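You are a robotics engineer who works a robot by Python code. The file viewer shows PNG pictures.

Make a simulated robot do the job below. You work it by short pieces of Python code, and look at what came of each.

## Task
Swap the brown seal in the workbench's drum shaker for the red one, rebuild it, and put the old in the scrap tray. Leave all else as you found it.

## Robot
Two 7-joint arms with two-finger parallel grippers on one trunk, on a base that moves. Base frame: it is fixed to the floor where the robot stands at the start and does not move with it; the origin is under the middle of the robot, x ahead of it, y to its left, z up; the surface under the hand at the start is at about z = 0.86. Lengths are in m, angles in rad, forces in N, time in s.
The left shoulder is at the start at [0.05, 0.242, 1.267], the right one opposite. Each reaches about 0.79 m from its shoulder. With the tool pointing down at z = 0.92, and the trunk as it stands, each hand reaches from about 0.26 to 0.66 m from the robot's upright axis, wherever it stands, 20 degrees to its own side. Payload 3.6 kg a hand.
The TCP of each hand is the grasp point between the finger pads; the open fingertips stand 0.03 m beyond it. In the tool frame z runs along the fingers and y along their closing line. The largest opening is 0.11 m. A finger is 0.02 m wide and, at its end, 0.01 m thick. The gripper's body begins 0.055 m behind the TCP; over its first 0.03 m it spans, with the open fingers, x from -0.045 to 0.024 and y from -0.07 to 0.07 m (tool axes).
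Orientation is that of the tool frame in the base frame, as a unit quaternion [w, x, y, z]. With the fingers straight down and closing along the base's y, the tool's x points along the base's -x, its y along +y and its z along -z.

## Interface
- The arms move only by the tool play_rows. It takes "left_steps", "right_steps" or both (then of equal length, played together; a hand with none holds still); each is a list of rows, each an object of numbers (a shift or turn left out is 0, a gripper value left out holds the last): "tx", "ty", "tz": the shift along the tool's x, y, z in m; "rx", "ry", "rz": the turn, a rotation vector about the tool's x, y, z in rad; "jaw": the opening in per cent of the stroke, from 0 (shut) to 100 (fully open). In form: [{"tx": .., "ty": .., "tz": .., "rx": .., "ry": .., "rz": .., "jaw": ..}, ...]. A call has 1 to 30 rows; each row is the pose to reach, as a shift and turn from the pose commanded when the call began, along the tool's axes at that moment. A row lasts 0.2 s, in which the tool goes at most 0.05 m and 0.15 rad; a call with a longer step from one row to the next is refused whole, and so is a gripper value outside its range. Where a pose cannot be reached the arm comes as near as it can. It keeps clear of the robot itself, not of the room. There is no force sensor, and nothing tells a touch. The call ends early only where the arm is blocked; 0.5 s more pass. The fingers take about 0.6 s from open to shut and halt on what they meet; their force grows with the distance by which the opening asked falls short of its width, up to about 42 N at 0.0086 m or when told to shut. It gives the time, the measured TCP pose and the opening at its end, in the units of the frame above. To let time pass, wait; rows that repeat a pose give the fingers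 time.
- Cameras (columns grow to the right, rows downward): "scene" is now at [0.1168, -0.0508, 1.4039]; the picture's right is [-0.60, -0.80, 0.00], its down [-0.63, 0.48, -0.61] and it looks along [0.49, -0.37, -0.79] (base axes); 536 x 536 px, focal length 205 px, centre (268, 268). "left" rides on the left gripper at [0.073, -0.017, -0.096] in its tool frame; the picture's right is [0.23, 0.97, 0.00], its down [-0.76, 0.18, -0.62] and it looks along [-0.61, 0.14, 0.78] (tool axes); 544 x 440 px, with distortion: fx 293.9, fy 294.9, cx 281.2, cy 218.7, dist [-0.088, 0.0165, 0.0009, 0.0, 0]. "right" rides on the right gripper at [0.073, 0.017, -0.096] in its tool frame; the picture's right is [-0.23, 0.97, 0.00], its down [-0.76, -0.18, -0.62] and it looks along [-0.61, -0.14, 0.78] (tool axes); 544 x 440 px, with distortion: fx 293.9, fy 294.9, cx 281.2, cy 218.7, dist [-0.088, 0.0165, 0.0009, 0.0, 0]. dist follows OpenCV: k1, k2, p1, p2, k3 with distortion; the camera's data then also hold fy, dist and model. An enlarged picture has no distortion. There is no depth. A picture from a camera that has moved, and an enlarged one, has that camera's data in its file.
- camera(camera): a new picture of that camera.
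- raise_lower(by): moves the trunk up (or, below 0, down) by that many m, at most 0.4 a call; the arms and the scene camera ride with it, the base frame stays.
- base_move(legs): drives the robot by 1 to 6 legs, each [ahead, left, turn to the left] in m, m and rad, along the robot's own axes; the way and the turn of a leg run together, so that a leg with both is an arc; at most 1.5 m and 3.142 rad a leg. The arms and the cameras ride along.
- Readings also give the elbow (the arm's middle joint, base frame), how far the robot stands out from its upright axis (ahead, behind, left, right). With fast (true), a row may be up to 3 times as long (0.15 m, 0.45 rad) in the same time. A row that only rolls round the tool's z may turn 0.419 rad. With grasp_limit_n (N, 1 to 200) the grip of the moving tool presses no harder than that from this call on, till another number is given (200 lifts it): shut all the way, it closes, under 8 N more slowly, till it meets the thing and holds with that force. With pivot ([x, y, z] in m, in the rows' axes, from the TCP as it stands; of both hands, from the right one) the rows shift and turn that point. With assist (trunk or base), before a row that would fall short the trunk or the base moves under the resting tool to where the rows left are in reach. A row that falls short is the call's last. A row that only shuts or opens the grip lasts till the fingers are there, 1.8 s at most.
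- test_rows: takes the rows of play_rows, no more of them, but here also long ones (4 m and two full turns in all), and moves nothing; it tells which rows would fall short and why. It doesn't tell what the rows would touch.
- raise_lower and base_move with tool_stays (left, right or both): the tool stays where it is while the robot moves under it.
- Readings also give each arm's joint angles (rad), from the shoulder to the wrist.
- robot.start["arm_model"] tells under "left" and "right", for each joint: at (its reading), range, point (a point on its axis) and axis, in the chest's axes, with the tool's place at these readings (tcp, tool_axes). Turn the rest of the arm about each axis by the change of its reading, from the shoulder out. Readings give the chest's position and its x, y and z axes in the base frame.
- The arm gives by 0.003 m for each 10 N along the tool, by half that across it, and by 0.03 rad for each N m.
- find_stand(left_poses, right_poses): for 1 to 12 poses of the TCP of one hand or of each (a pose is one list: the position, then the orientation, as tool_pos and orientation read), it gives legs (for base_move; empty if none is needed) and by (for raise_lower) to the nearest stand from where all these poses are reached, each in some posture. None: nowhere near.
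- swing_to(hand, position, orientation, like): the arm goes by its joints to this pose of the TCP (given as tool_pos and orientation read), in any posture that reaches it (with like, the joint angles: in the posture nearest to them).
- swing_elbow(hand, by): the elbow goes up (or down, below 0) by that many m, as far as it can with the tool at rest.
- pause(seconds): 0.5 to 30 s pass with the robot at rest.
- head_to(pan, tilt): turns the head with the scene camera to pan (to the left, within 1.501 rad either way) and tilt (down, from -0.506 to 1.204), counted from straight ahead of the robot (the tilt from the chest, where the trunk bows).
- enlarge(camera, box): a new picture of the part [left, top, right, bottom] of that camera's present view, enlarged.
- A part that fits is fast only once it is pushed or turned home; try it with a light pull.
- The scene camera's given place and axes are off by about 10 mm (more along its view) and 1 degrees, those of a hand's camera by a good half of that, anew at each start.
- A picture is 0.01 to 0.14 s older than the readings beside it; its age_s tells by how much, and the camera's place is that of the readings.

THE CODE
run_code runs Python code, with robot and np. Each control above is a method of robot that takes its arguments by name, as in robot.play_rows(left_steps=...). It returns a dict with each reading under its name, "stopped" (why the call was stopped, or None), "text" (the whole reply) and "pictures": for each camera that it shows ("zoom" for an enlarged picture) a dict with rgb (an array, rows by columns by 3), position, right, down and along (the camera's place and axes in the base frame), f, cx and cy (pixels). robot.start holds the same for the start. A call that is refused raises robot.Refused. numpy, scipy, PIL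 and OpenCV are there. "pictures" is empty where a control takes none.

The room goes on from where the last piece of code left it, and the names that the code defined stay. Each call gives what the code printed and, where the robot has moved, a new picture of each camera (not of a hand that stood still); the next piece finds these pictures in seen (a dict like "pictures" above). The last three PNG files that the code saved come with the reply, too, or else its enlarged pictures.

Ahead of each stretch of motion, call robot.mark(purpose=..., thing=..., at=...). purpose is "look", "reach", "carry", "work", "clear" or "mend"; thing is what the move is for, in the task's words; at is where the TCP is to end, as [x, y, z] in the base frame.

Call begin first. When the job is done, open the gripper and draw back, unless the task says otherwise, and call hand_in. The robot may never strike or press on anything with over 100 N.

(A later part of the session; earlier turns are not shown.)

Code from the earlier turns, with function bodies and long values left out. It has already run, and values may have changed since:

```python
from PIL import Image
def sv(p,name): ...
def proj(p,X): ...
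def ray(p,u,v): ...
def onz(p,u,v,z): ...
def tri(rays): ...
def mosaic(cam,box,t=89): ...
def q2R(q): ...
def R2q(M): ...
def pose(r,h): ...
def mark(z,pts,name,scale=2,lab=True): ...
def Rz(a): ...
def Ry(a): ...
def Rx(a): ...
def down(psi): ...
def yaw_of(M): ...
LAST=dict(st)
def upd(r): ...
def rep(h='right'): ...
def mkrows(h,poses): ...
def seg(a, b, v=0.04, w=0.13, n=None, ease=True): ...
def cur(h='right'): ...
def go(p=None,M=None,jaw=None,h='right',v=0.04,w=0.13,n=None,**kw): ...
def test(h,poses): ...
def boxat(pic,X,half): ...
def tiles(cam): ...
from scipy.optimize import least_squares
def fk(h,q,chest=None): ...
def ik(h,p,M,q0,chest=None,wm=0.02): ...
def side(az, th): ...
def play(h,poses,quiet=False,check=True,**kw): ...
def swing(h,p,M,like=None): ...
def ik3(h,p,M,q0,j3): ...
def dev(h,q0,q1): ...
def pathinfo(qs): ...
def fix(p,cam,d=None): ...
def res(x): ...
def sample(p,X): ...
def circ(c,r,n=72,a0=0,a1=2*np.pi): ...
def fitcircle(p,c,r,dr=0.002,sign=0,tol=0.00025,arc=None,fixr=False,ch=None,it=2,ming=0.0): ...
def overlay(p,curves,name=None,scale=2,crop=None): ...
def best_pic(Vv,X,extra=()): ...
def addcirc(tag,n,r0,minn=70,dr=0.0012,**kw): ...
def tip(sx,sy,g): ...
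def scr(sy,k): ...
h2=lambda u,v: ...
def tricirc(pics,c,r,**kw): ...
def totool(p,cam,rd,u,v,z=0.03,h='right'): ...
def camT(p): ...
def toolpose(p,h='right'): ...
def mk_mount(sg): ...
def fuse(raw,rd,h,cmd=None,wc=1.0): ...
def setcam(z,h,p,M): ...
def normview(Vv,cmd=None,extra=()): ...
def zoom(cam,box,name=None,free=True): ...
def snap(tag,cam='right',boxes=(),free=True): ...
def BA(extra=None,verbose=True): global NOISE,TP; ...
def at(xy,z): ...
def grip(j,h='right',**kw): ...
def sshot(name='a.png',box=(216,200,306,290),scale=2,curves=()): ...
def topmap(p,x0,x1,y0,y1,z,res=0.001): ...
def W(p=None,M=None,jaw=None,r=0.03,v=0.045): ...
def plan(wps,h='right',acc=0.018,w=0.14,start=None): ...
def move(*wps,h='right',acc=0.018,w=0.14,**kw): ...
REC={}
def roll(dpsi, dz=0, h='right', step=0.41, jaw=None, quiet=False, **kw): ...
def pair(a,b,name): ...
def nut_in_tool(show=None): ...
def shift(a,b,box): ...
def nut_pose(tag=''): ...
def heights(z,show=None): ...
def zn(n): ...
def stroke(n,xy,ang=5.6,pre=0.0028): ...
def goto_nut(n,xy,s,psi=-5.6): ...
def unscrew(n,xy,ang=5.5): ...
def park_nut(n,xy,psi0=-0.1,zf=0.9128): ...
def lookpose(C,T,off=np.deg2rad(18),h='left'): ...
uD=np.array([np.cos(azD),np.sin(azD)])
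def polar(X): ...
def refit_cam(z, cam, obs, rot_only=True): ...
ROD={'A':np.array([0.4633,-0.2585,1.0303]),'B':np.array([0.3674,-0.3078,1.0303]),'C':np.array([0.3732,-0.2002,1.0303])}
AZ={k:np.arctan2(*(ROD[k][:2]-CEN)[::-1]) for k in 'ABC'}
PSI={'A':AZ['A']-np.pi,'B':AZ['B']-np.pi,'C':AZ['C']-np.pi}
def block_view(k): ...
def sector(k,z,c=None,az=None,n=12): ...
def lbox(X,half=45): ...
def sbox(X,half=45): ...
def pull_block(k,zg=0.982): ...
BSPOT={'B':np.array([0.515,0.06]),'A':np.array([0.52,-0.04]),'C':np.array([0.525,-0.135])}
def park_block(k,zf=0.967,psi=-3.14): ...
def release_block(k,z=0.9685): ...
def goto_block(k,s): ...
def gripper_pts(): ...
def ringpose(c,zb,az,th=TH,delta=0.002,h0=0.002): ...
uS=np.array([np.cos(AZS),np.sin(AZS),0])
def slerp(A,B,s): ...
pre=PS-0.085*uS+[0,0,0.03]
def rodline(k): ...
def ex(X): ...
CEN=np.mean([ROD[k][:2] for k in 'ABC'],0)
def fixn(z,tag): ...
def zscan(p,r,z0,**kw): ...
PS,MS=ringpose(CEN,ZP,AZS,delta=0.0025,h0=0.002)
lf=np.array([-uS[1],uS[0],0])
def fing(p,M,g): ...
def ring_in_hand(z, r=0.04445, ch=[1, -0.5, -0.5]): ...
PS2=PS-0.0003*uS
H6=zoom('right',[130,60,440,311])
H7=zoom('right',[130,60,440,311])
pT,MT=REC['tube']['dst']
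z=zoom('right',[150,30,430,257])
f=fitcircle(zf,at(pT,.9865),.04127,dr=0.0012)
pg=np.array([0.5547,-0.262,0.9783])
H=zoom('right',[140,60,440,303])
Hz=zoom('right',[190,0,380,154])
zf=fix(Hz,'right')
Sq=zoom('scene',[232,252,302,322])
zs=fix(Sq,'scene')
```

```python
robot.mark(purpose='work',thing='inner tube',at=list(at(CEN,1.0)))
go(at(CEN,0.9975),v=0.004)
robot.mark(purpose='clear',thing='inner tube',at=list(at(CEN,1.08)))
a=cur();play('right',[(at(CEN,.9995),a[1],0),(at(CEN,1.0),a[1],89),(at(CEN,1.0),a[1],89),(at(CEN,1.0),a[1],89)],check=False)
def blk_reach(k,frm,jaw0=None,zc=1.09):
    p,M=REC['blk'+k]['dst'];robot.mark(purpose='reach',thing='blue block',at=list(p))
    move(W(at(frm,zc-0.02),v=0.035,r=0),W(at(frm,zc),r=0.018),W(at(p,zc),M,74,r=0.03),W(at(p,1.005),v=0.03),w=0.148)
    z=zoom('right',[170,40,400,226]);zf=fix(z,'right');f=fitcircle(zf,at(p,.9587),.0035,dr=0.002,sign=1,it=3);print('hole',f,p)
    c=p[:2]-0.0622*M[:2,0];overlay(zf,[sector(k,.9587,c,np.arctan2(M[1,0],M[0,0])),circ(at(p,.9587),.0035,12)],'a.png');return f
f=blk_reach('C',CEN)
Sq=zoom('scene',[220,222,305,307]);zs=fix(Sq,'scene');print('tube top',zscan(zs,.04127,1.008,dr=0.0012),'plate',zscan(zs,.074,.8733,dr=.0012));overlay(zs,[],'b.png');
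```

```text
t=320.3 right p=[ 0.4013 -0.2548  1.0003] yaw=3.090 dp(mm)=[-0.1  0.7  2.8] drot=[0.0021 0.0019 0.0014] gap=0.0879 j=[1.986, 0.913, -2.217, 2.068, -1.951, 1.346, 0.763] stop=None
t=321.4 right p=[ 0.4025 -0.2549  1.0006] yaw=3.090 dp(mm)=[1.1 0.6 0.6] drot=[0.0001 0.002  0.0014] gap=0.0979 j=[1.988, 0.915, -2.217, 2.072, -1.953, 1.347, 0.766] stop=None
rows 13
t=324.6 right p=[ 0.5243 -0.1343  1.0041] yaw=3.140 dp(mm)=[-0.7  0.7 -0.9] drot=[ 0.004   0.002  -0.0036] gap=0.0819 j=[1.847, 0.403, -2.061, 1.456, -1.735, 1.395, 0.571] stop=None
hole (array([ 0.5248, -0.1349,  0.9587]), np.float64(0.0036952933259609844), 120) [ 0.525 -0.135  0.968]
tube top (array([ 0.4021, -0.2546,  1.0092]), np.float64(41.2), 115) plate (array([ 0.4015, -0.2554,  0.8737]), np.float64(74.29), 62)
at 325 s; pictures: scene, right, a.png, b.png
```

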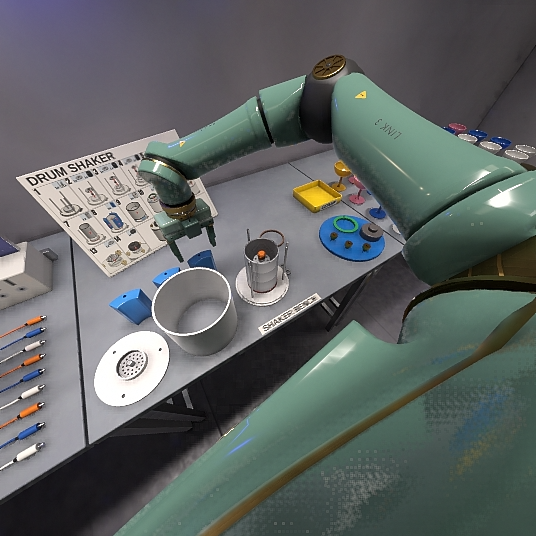

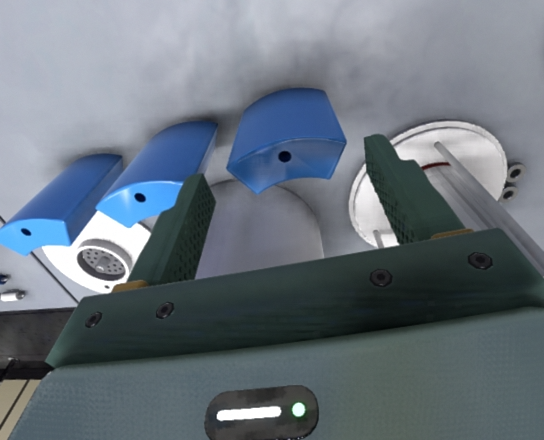

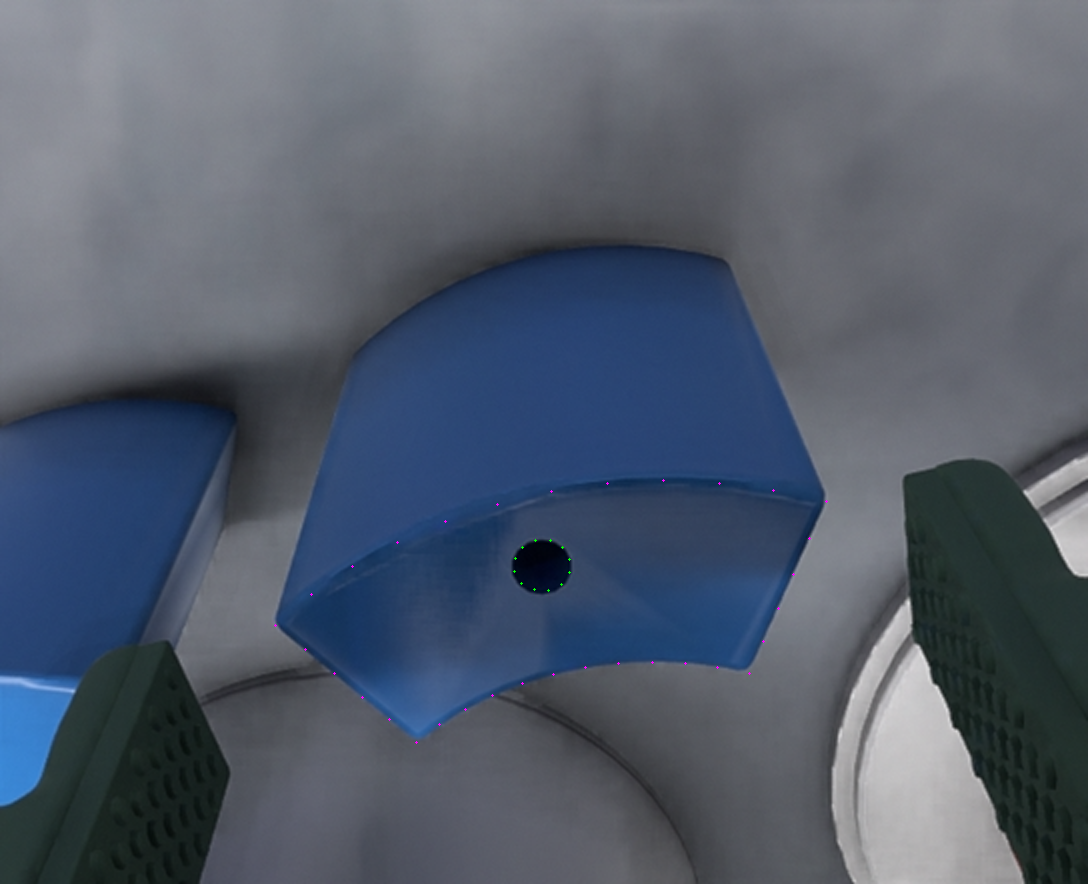

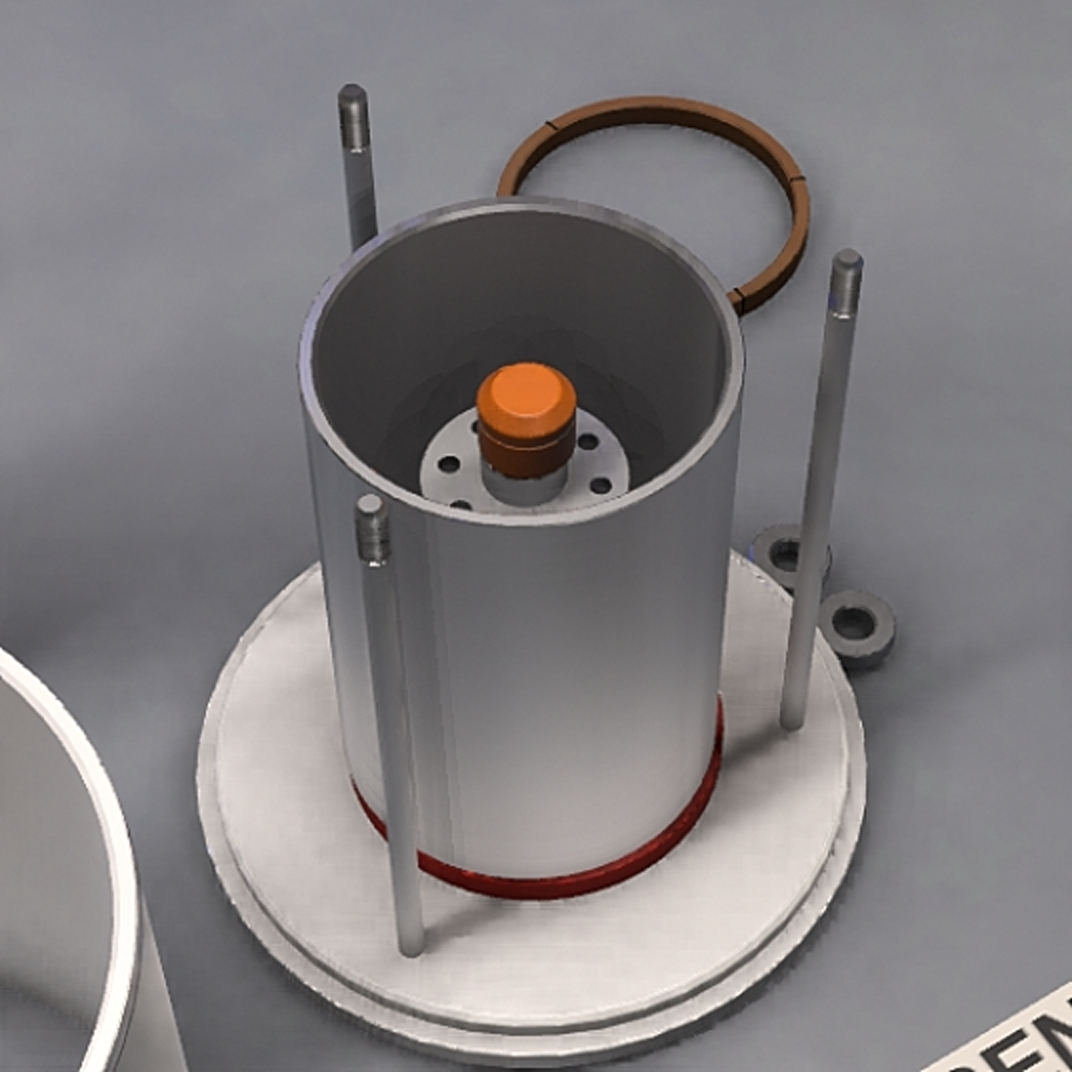

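```python
def blk_fetch(k,f):
    p,M=REC['blk'+k]['dst'];r=REC['blk'+k];xy=ROD[k][:2]
    pg=at(f[0],p[2])
    go(pg,jaw=71,v=0.02,quiet=True);grip(0,grasp_limit_n=30)
    robot.mark(purpose='carry',thing='blue block',at=list(at(xy,0.982)))
    move(W(at(pg,1.165),v=0.04,r=0.02),W(at(xy,1.168),down(PSI[k]),r=0.008,v=0.04),W(at(xy,1.1435),v=0.01),w=0.148,acc=0.013)
    return blk_check(k)
def blk_check(k):
    r=REC['blk'+k]
    H=zoom('right',[170,40,400,226]);print('hole',shift(r['pic1'],H,(245,345,300,395)),'bottom edge',shift(r['pic1'],H,(320,150,385,185)),shift(r['pic1'],H,(155,175,215,230)),'rod foot',shift(r['pic1'],H,(240,60,290,110)))
    L=zoom('left',lbox(ROD[k]+[0,0,.01]));S=zoom('scene',sbox(ROD[k]+[0,0,.02]))
    pair(r['pic1'],H,'a.png')
    zb=cur()[0][2]-0.1087
    overlay(fix(L,'left'),[[ROD[k]],sector(k,zb)],'b.png');overlay(fix(S,'scene'),[[ROD[j] for j in 'ABC'],sector(k,zb)],'c.png');return H,L,S
o=blk_fetch('C',f)
```

```text
t=327.4 right p=[ 0.5251 -0.1349  0.9681] yaw=3.140 dp(mm)=[ 0.3 -0.   0.1] drot=[ 0.004   0.004  -0.0036] gap=0.0712 j=[1.77, 0.386, -2.072, 1.415, -1.759, 1.337, 0.588] stop=None
rows 24
t=332.8 right p=[ 0.3738 -0.2002  1.1435] yaw=-1.101 dp(mm)=[0.6 0.1 0. ] drot=[-0.0007  0.0028 -0.0008] gap=0.0712 j=[2.304, 0.826, -2.063, 2.168, -1.689, 1.613, -1.326] stop=None
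hole [0.13 1.6  0.99] bottom edge [ 1.25 -0.11  0.99] [0.47 0.39 0.99] rod foot [1.13 2.12 0.98]
at 333 s; pictures: scene, right, a.png, b.png, c.png
```

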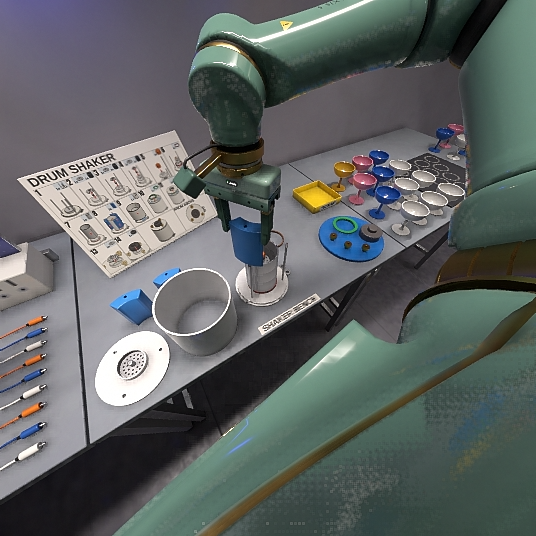

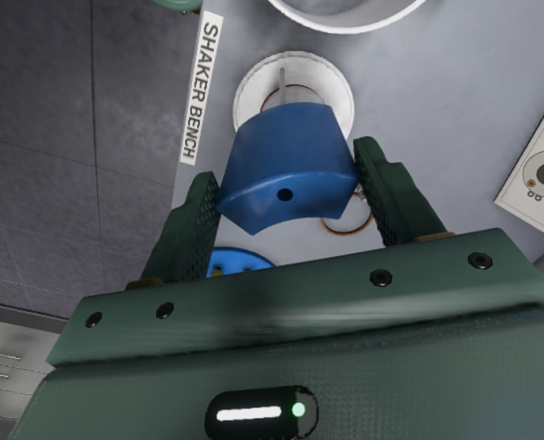

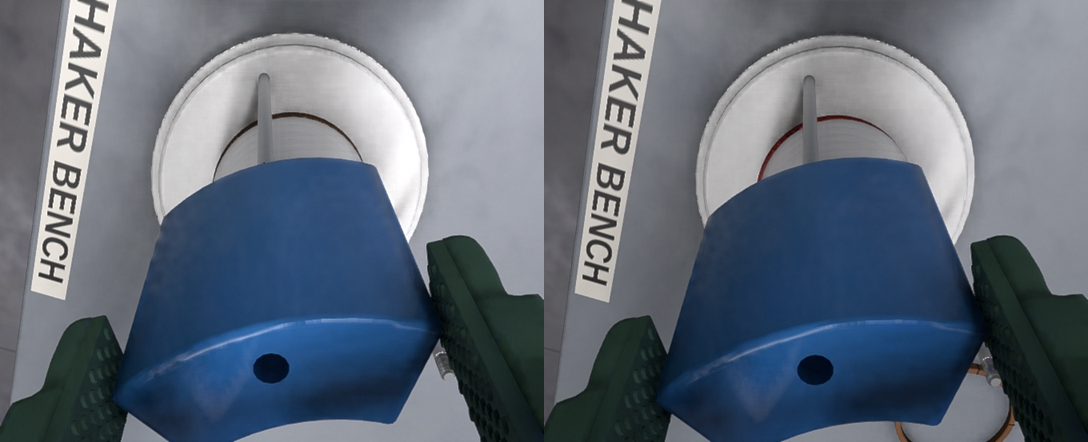

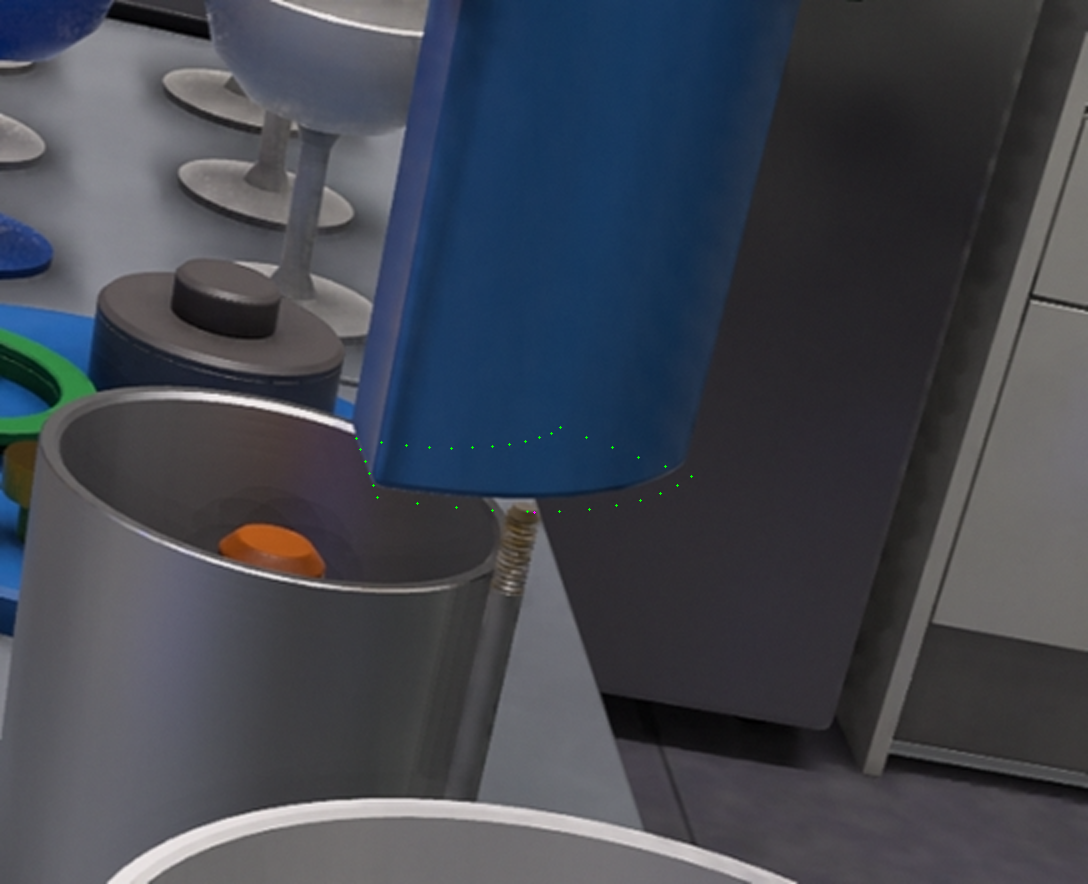

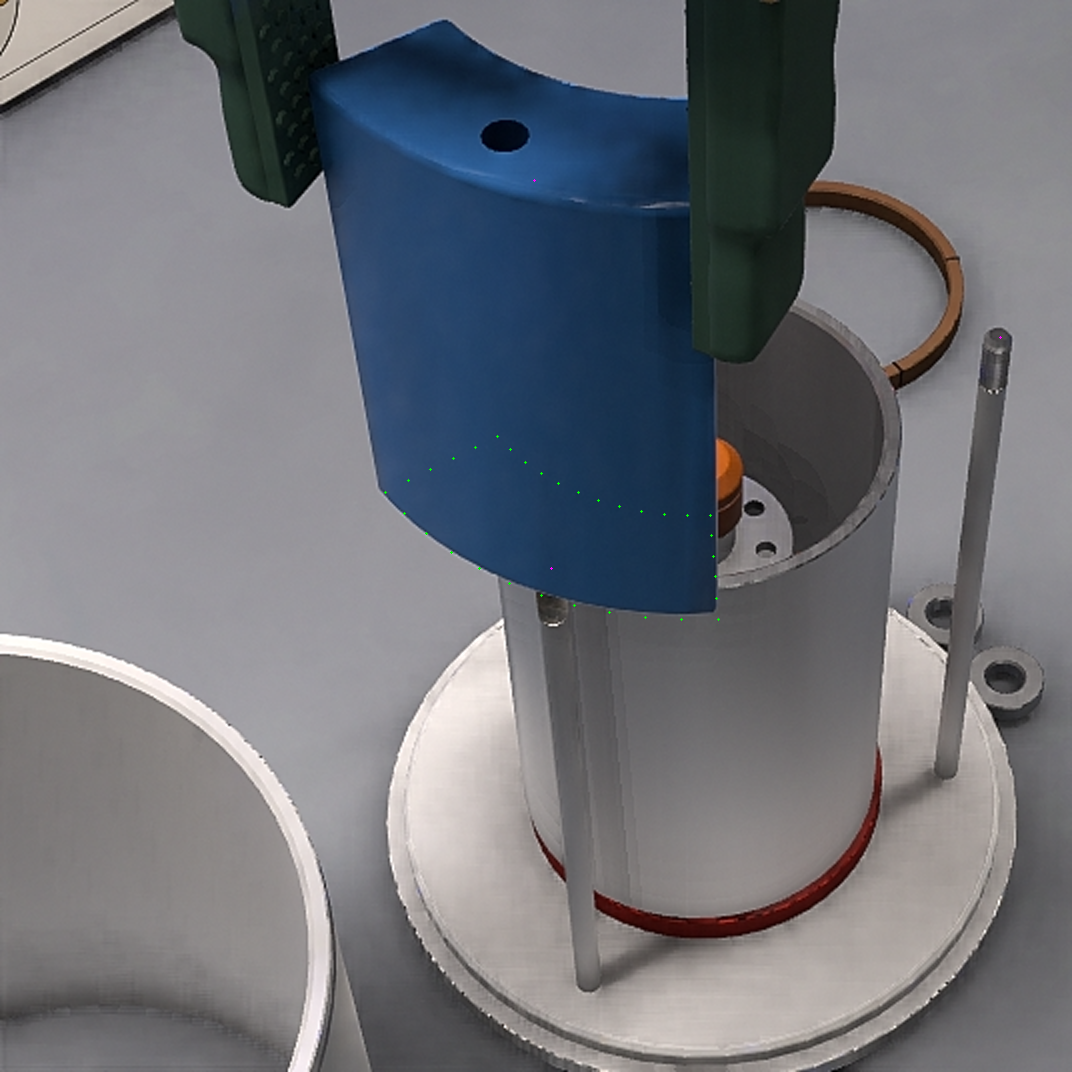

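```python
def blk_insert(k):
    xy=ROD[k][:2];robot.mark(purpose='work',thing='blue block',at=list(at(xy,0.982)))
    go(at(xy,1.132),v=0.004)
    if LAST['right_tool_pos'][2]-cur()[0][2]>0.003:raise RuntimeError('resists')
    H=zoom('right',[170,40,400,226]);s=shift(REC['blk'+k]['pic1'],H,(320,150,385,185));s2=shift(REC['blk'+k]['pic1'],H,(255,355,290,385));print(s,s2)
    move(W(at(xy,1.105),v=0.008,r=0),W(at(xy,0.995),v=0.025,r=0),W(at(xy,0.9803),v=0.006),acc=0.012)
    H=zoom('right',[170,40,400,226]);pair(REC['blk'+k]['pic0'],H,'b.png');print('vs start',shift(REC['blk'+k]['pic0'],H,(240,345,305,420)))
def blk_release(k):
    xy=ROD[k][:2];a=cur();robot.mark(purpose='clear',thing='blue block',at=list(at(xy,1.08)))
    play('right',[(at(xy,.9815),a[1],66),(at(xy,.9815),a[1],72),(at(xy,.9815),a[1],72)],check=False)
blk_insert('C')
```

```text
t=334.1 right p=[ 0.3743 -0.2004  1.1314] yaw=-1.101 dp(mm)=[ 1.1 -0.1 -0.6] drot=[-0.0007  0.0028 -0.0008] gap=0.0712 j=[2.278, 0.827, -2.073, 2.178, -1.712, 1.587, -1.304] stop=None
[ 1.24 -0.06  0.98] [0.16 1.65 0.98]
rows 12
t=336.6 right p=[ 0.3742 -0.1996  0.9816] yaw=-1.101 dp(mm)=[1.  0.7 1.3] drot=[-0.0007  0.0028 -0.0008] gap=0.0712 j=[1.934, 0.764, -2.213, 2.155, -2.007, 1.285, -1.052] stop=None
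vs start [-0.07  1.77  0.99]
at 337 s; pictures: scene, right, b.png
```

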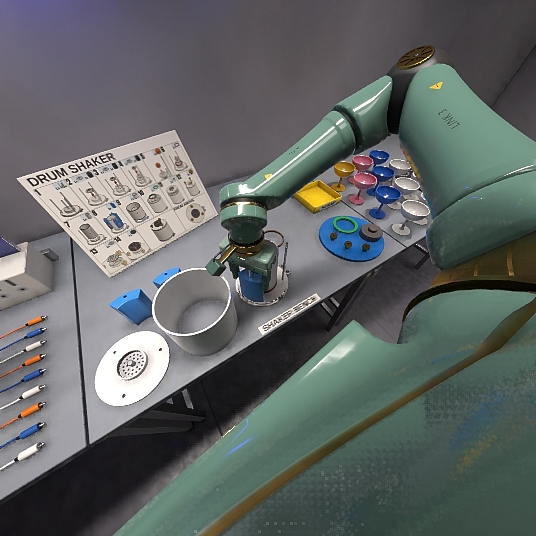

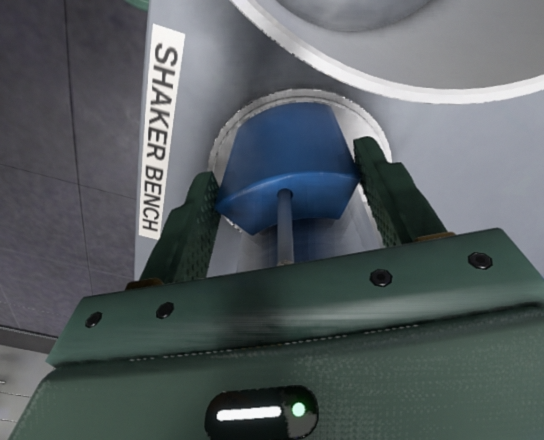

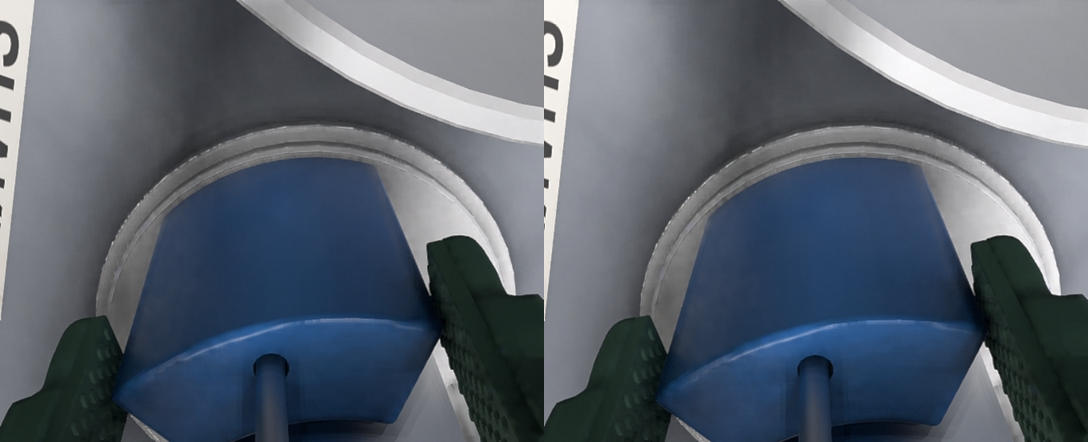

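```python
blk_release('C');f=blk_reach('A',ROD['C'],zc=1.095)
assert f[2]>80 and np.linalg.norm(f[0][:2]-BSPOT['A'])<0.002
o=blk_fetch('A',f)
```

```text
t=337.5 right p=[ 0.3739 -0.2008  0.9823] yaw=-1.101 dp(mm)=[ 0.7 -0.5  0.8] drot=[-0.0007  0.0028 -0.0008] gap=0.0795 j=[1.937, 0.768, -2.213, 2.157, -2.007, 1.285, -1.054] stop=None
rows 22
t=342.5 right p=[ 0.5209 -0.0386  1.0058] yaw=-3.138 dp(mm)=[0.9 1.4 0.8] drot=[-0.002   0.004   0.0024] gap=0.0812 j=[1.775, 0.166, -1.963, 1.293, -1.778, 1.484, 0.637] stop=None
hole (array([ 0.5188, -0.0397,  0.9587]), np.float64(0.003688090403317241), 120) [ 0.52  -0.04   0.968]
t=344.8 right p=[ 0.5197 -0.0392  0.967 ] yaw=-3.138 dp(mm)=[ 0.9  0.5 -1. ] drot=[-0.002   0.002   0.0024] gap=0.0711 j=[1.702, 0.152, -1.981, 1.267, -1.808, 1.422, 0.663] stop=None
rows 18
t=348.9 right p=[ 0.4622 -0.259   1.1433] yaw=3.094 dp(mm)=[-1.2 -0.4 -0.2] drot=[-0.002   0.     -0.0012] gap=0.0711 j=[2.204, 0.838, -2.059, 1.806, -1.768, 1.719, 0.379] stop=None
hole [-0.19  0.54  0.99] bottom edge [-0.97 -0.69  0.98] [-1.69  1.2   0.99] rod foot [-0.73  3.06  0.99]
at 349 s; pictures: scene, right, a.png, b.png, c.png
```

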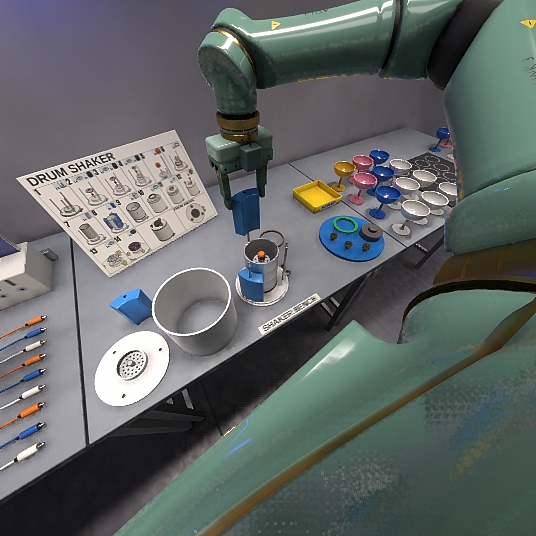

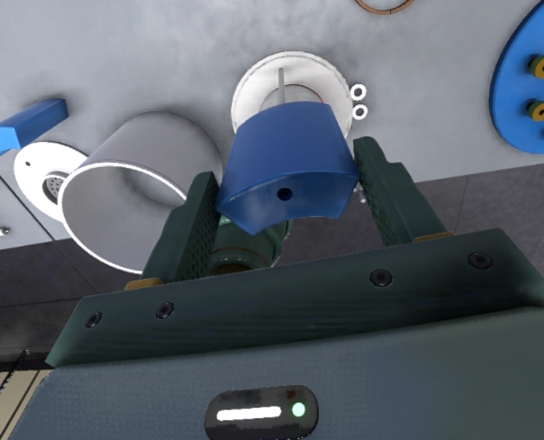

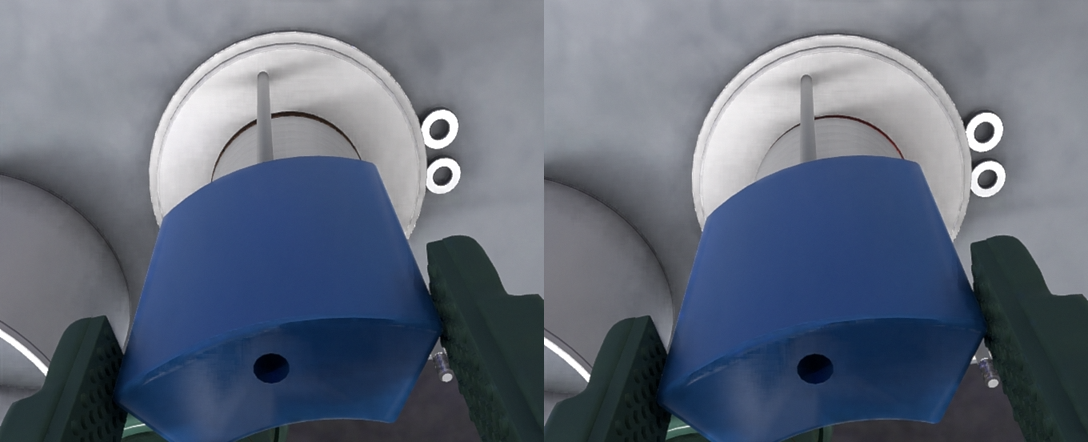

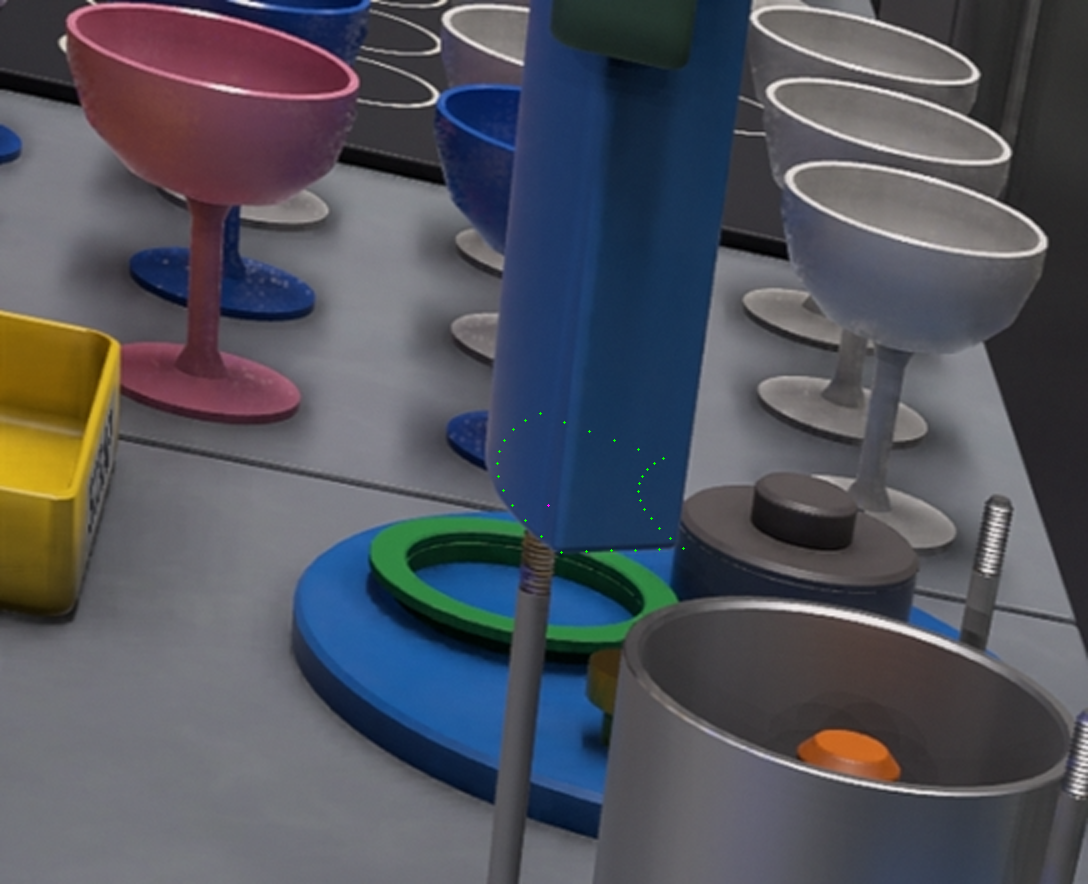

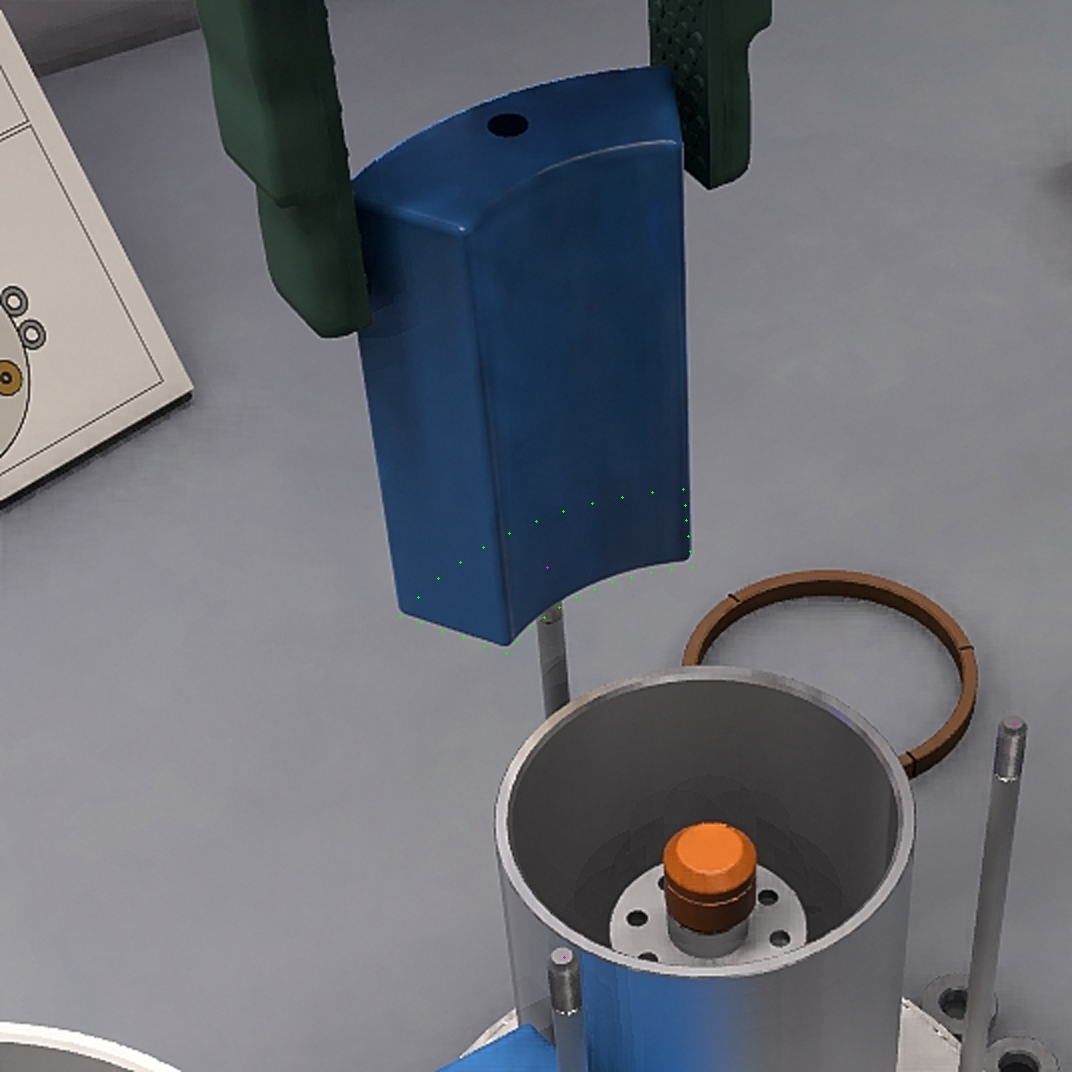

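```python
blk_insert('A');assert LAST['right_tool_pos'][2]<0.9845
Image.open('b.png').save('d.png')
blk_release('A');f=blk_reach('B',ROD['A'],zc=1.095)
assert f[2]>80 and np.linalg.norm(f[0][:2]-BSPOT['B'])<0.002
o=blk_fetch('B',f)
```

```text
t=350.1 right p=[ 0.4621 -0.2587  1.1322] yaw=3.094 dp(mm)=[-1.3 -0.1  0.2] drot=[-0.002   0.     -0.0012] gap=0.0711 j=[2.18, 0.843, -2.061, 1.819, -1.778, 1.695, 0.4] stop=None
[ 0.01 -0.41  0.94] [-0.13  0.63  0.98]
rows 12
t=352.8 right p=[ 0.4633 -0.2592  0.9817] yaw=3.096 dp(mm)=[-0.1 -0.6  1.4] drot=[-0.0019  0.004   0.0008] gap=0.0711 j=[1.833, 0.817, -2.101, 1.785, -1.92, 1.365, 0.59] stop=None
vs start [-0.38  0.64  0.99]
t=353.7 right p=[ 0.4629 -0.2588  0.9813] yaw=3.092 dp(mm)=[-0.5 -0.2 -0.2] drot=[-0.002   0.     -0.0032] gap=0.0792 j=[1.831, 0.817, -2.101, 1.785, -1.922, 1.363, 0.592] stop=None
rows 17
t=357.9 right p=[0.5151 0.061  1.0049] yaw=-3.136 dp(mm)=[ 0.1  1.  -0.1] drot=[-0.002   0.002   0.0044] gap=0.0812 j=[1.71, -0.14, -1.937, 0.983, -1.766, 1.541, 0.618] stop=None
hole (array([0.5146, 0.0603, 0.9587]), np.float64(0.003700939439405865), 120) [0.515  0.06   0.9685]
t=359.7 right p=[0.5152 0.0607 0.9696] yaw=-3.136 dp(mm)=[0.6 0.4 1.1] drot=[-0.004   0.004   0.0044] gap=0.0715 j=[1.634, -0.162, -1.96, 0.922, -1.782, 1.491, 0.616] stop=None
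rows 26
t=365.4 right p=[ 0.3669 -0.3088  1.1448] yaw=0.993 dp(mm)=[-0.8 -1.1  1.3] drot=[ 0.0026  0.0037 -0.0012] gap=0.0715 j=[2.243, 1.201, -1.979, 2.173, -1.939, 1.916, 2.459] stop=None
hole [-0.64 -1.44  0.99] bottom edge [-9.78 -2.28  0.93] [-4.29  0.61  0.98] rod foot [-2.79  6.23  0.99]
at 365 s; pictures: scene, right, a.png, b.png, c.png
```

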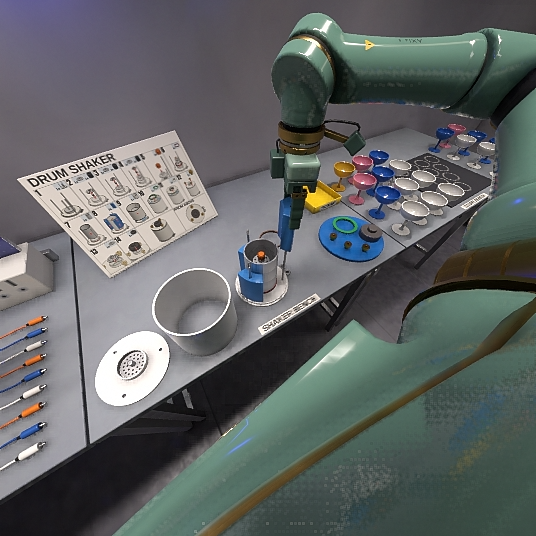

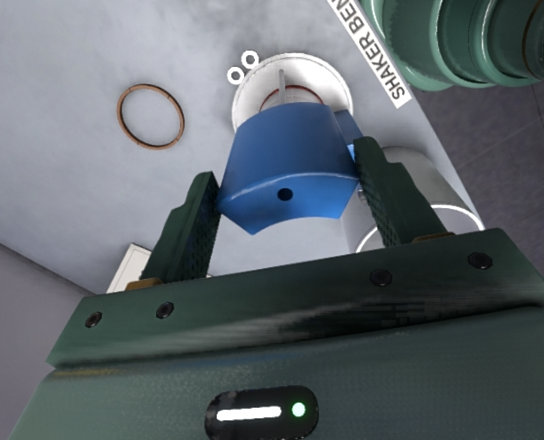

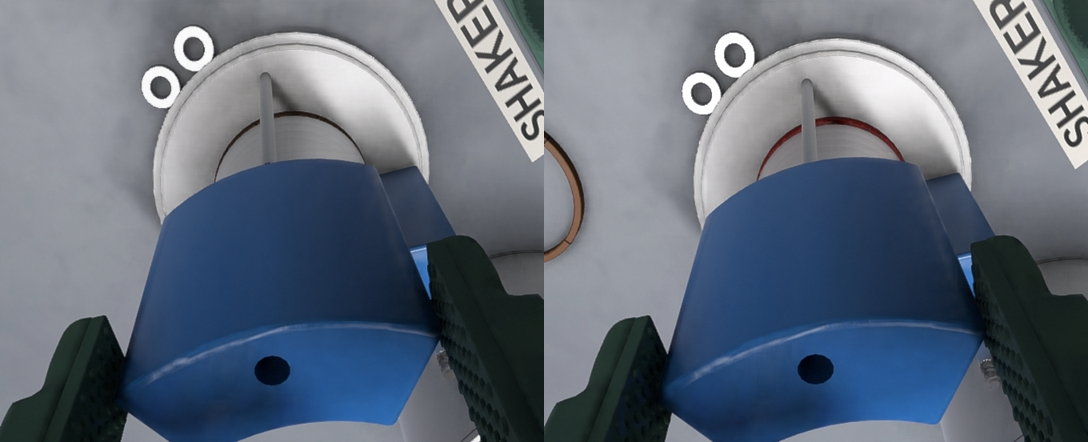

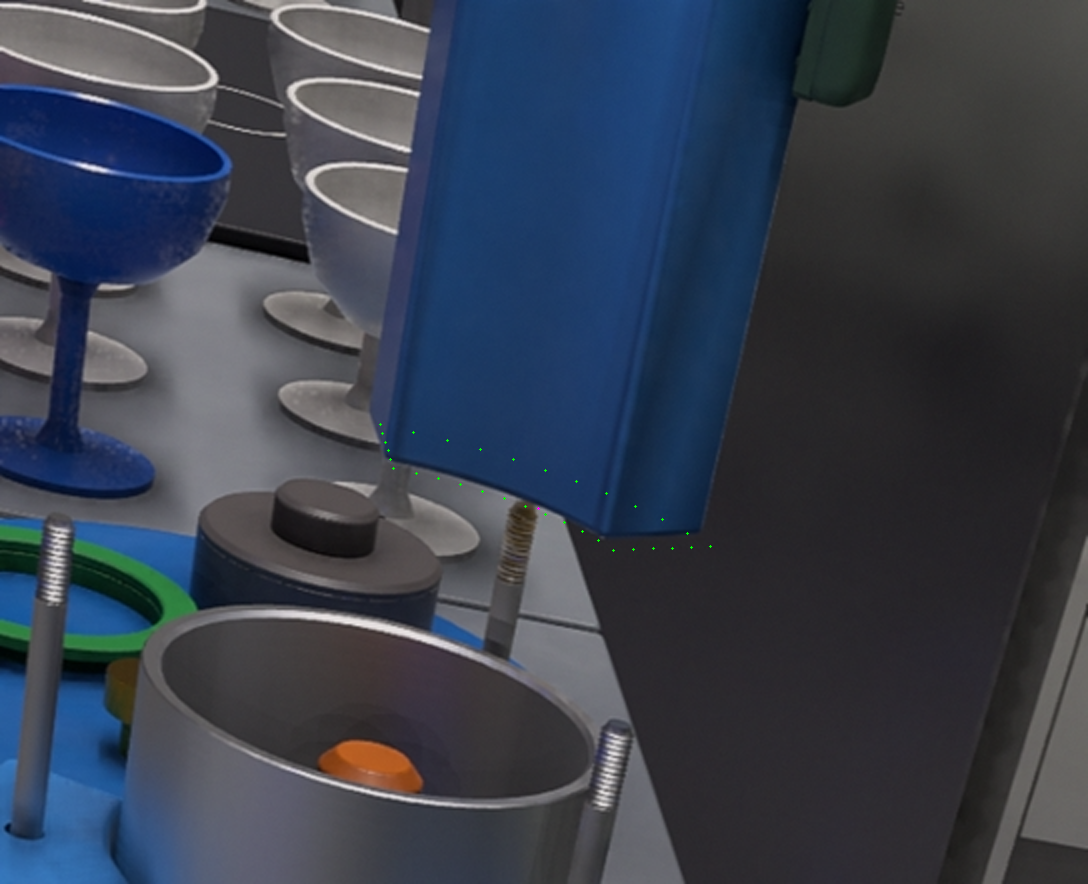

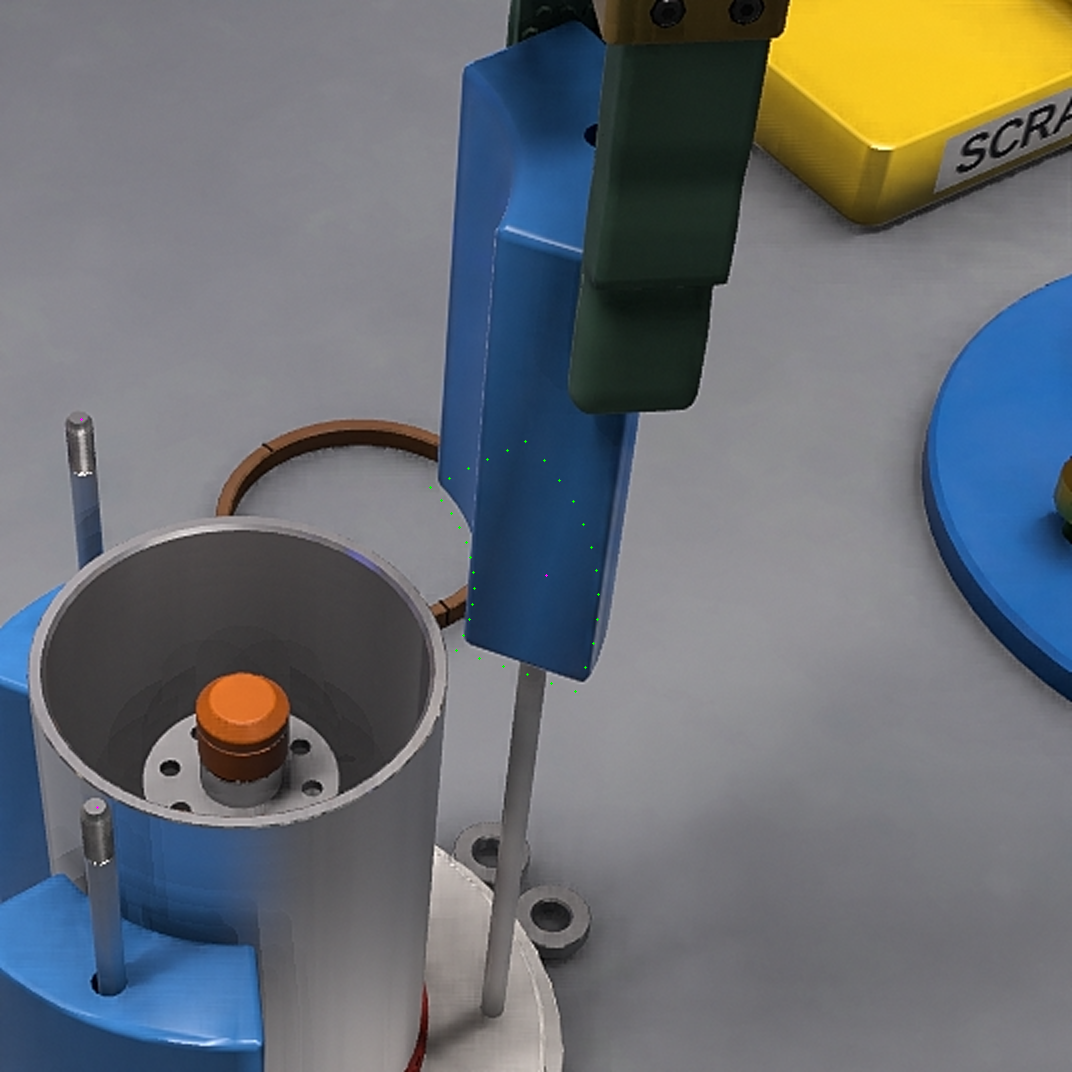

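```python
def blockfit(k,S,L,sobs,lobs,srod,lrod):
    zs=refit_cam(S,'scene',srod);zl=refit_cam(L,'left',lrod)
    hh=np.deg2rad(29.5);loc={'i-':(.0467,-hh),'i+':(.0467,hh),'o-':(.0712,-hh),'o+':(.0712,hh)}
    def pt(x,n):
        r,a=loc[n];v=np.array([r*np.cos(a)-.0622,r*np.sin(a),0]);return np.r_[ROD[k][:2]+x[:2],x[2]]+Rz(AZ[k]+x[3])@v
    def f(x):return np.concatenate([proj(zs,pt(x,n))[0]-h2(*uv) for n,uv in sobs.items()]+[proj(zl,pt(x,n))[0]-h2(*uv) for n,uv in lobs.items()])
    s=least_squares(f,[0,0,1.036,0],x_scale=[.001,.001,.001,.01]);print('hole offset',s.x,np.round(s.fun,1));return s.x
r=REC['blkB'];foot=at(ROD['B'],.8733)
x0=blockfit('B',r['s'],r['l'],{'i-':(445,654),'o-':(565,693),'i+':(420,496)},{'i+':(388,443),'i-':(608,520),'o-':(703,516)},
   [(ROD['A'],h2(76,447)),(ROD['C'],h2(90,831)),(foot,h2(483,1025))],[(ROD['A'],h2(63,525)),(ROD['B'],h2(527,512)),(ROD['C'],h2(620,731))])
x1=blockfit('B',o[2],o[1],{'i-':(466,640),'o-':(586,682),'i+':(441,481)},{'i+':(389,458),'i-':(607,536),'o-':(702,531)},
   [(ROD['A'],h2(80,418)),(ROD['C'],h2(96,805)),(foot,h2(492,1010))],[(ROD['A'],h2(59,520)),(ROD['B'],h2(523,508)),(ROD['C'],h2(618,726))])
```

```text
refit [ 1.   1.1  0.7  1.8 -1.8 -0.9] [ 0.  -0.   0.1  0.1 -0.1 -0. ]
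refit [ 0.1  0.8 -4.3 -1.1  0.6  3.7] [-0.3 -0.1  0.2  0.1  0.2 -0. ]
hole offset [ 0.0002 -0.0005  1.0406  0.0151] [ 1.3  0.9 -0.8  0.6 -0.4 -1.  -0.8 -1.1  0.6  0.3 -0.2  0.4]
refit [ 0.   2.   0.2  3.5  0.4 -0.7] [ 0.1 -0.  -0.   0.1 -0.  -0.1]
refit [-1.5  1.3 -3.5 -0.6  3.6  7.1] [-0.3 -0.   0.3  0.   0.   0. ]
hole offset [-0.0017 -0.0016  1.0369  0.0015] [ 0.9  1.3 -0.5  0.3 -0.2 -0.8 -1.  -1.2  0.5 -0.1 -0.1  0.7]
at 365 s; pictures: none, as the robot has not moved
```

```python
k='B';xy=ROD[k][:2];off=np.array([0.0017,0.0014])
robot.mark(purpose='work',thing='blue block',at=list(at(xy,0.982)))
move(W(at(xy+off,1.1415),v=0.002,r=0),W(at(xy+off,1.131),v=0.004))
H=zoom('right',[170,40,400,226]);print(shift(o[0],H,(320,150,385,185)),shift(o[0],H,(255,355,290,385)))
assert LAST['right_tool_pos'][2]-cur()[0][2]<0.003
move(W(at(xy+off,1.105),v=0.008,r=0),W(at(xy+off*0.3,0.995),v=0.025,r=0),W(at(xy+off*0.3,0.9803),v=0.006),acc=0.012)
H=zoom('right',[170,40,400,226]);pair(REC['blk'+k]['pic0'],H,'b.png');print('vs start',shift(REC['blk'+k]['pic0'],H,(240,345,305,420)))
```

```text
rows 5
t=366.7 right p=[ 0.3697 -0.3067  1.1305] yaw=0.994 dp(mm)=[ 0.3 -0.4 -0.5] drot=[-0.0011  0.0062  0.0006] gap=0.0715 j=[2.227, 1.19, -2.011, 2.178, -1.939, 1.864, 2.492] stop=None
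[ 0.44 -0.2   0.99] [0.   0.04 1.  ]
rows 12
t=369.6 right p=[ 0.3687 -0.3076  0.9842] yaw=0.994 dp(mm)=[ 0.5 -0.3  3.9] drot=[0.0026 0.0037 0.0006] gap=0.0715 j=[1.866, 1.175, -2.107, 2.168, -2.126, 1.47, 2.717] stop=None
vs start [ 0.8  -0.98  0.95]
at 370 s; pictures: scene, right, b.png
```

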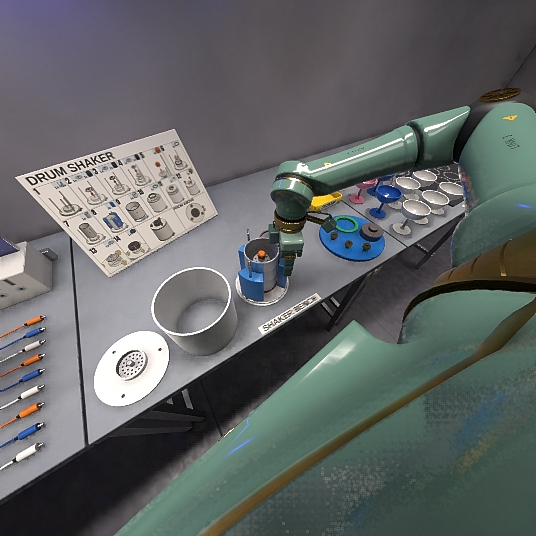

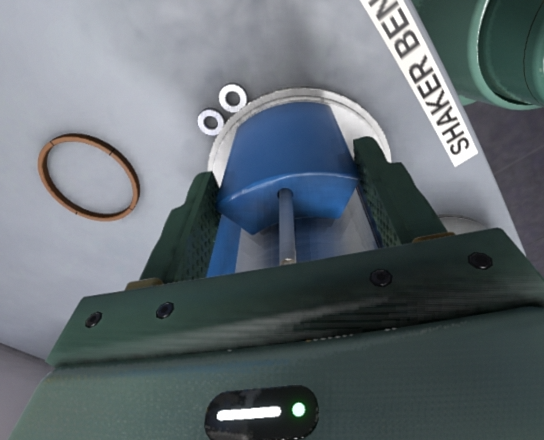

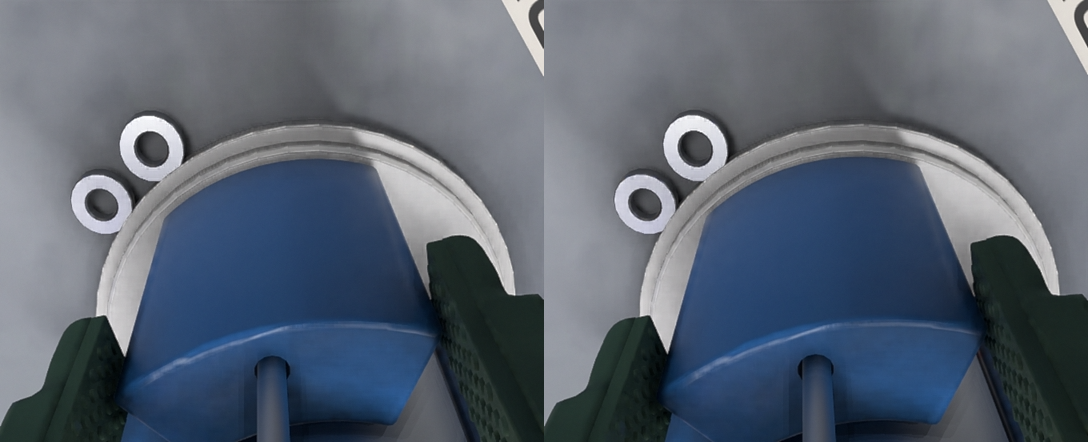

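```python
a=cur();robot.mark(purpose='clear',thing='blue block',at=list(at(xy,1.08)))
play('right',[(at(a[0],.9825),a[1],66),(at(a[0],.9825),a[1],72),(at(a[0],.9825),a[1],72)],check=False)
pD,MD=REC['drum']['dst'];robot.mark(purpose='reach',thing='outer drum',at=list(pD))
move(W(at(a[0],1.075),v=0.035,r=0),W(at(a[0],1.10),r=0.02),W(at(pD,1.10),MD,16,r=0.02),W(at(pD,1.06),v=0.02),w=0.148)
z=zoom('right',[10,0,330,259]);zf=fix(z,'right');cD=pD[:2]-0.0775*uD
f=fitcircle(zf,at(cD,1.0038),.0801,dr=0.002,sign=-1);print(f,cD)
overlay(zf,[circ(at(cD,1.0038),.0801)],'a.png')
Sq=zoom('scene',[220,222,305,307]);zs=fix(Sq,'scene');overlay(zs,[sector(k,.9727) for k in 'ABC'],'b.png');
```

```text
t=370.5 right p=[ 0.3689 -0.3077  0.9841] yaw=0.994 dp(mm)=[ 0.7 -0.4  1.6] drot=[0.0026 0.0037 0.0006] gap=0.0795 j=[1.866, 1.175, -2.107, 2.168, -2.126, 1.47, 2.716] stop=None
rows 25
t=376.1 right p=[ 0.4195 -0.1308  1.0602] yaw=-2.671 dp(mm)=[-0.7  0.3  0.2] drot=[-0.0024  0.0015 -0.0007] gap=0.0183 j=[2.019, 0.569, -2.009, 1.963, -1.801, 1.473, 0.398] stop=None
(array([ 0.3851, -0.0616,  1.0038]), np.float64(0.08010661526597579), 78) [ 0.385 -0.062]
at 376 s; pictures: scene, right, a.png, b.png
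```

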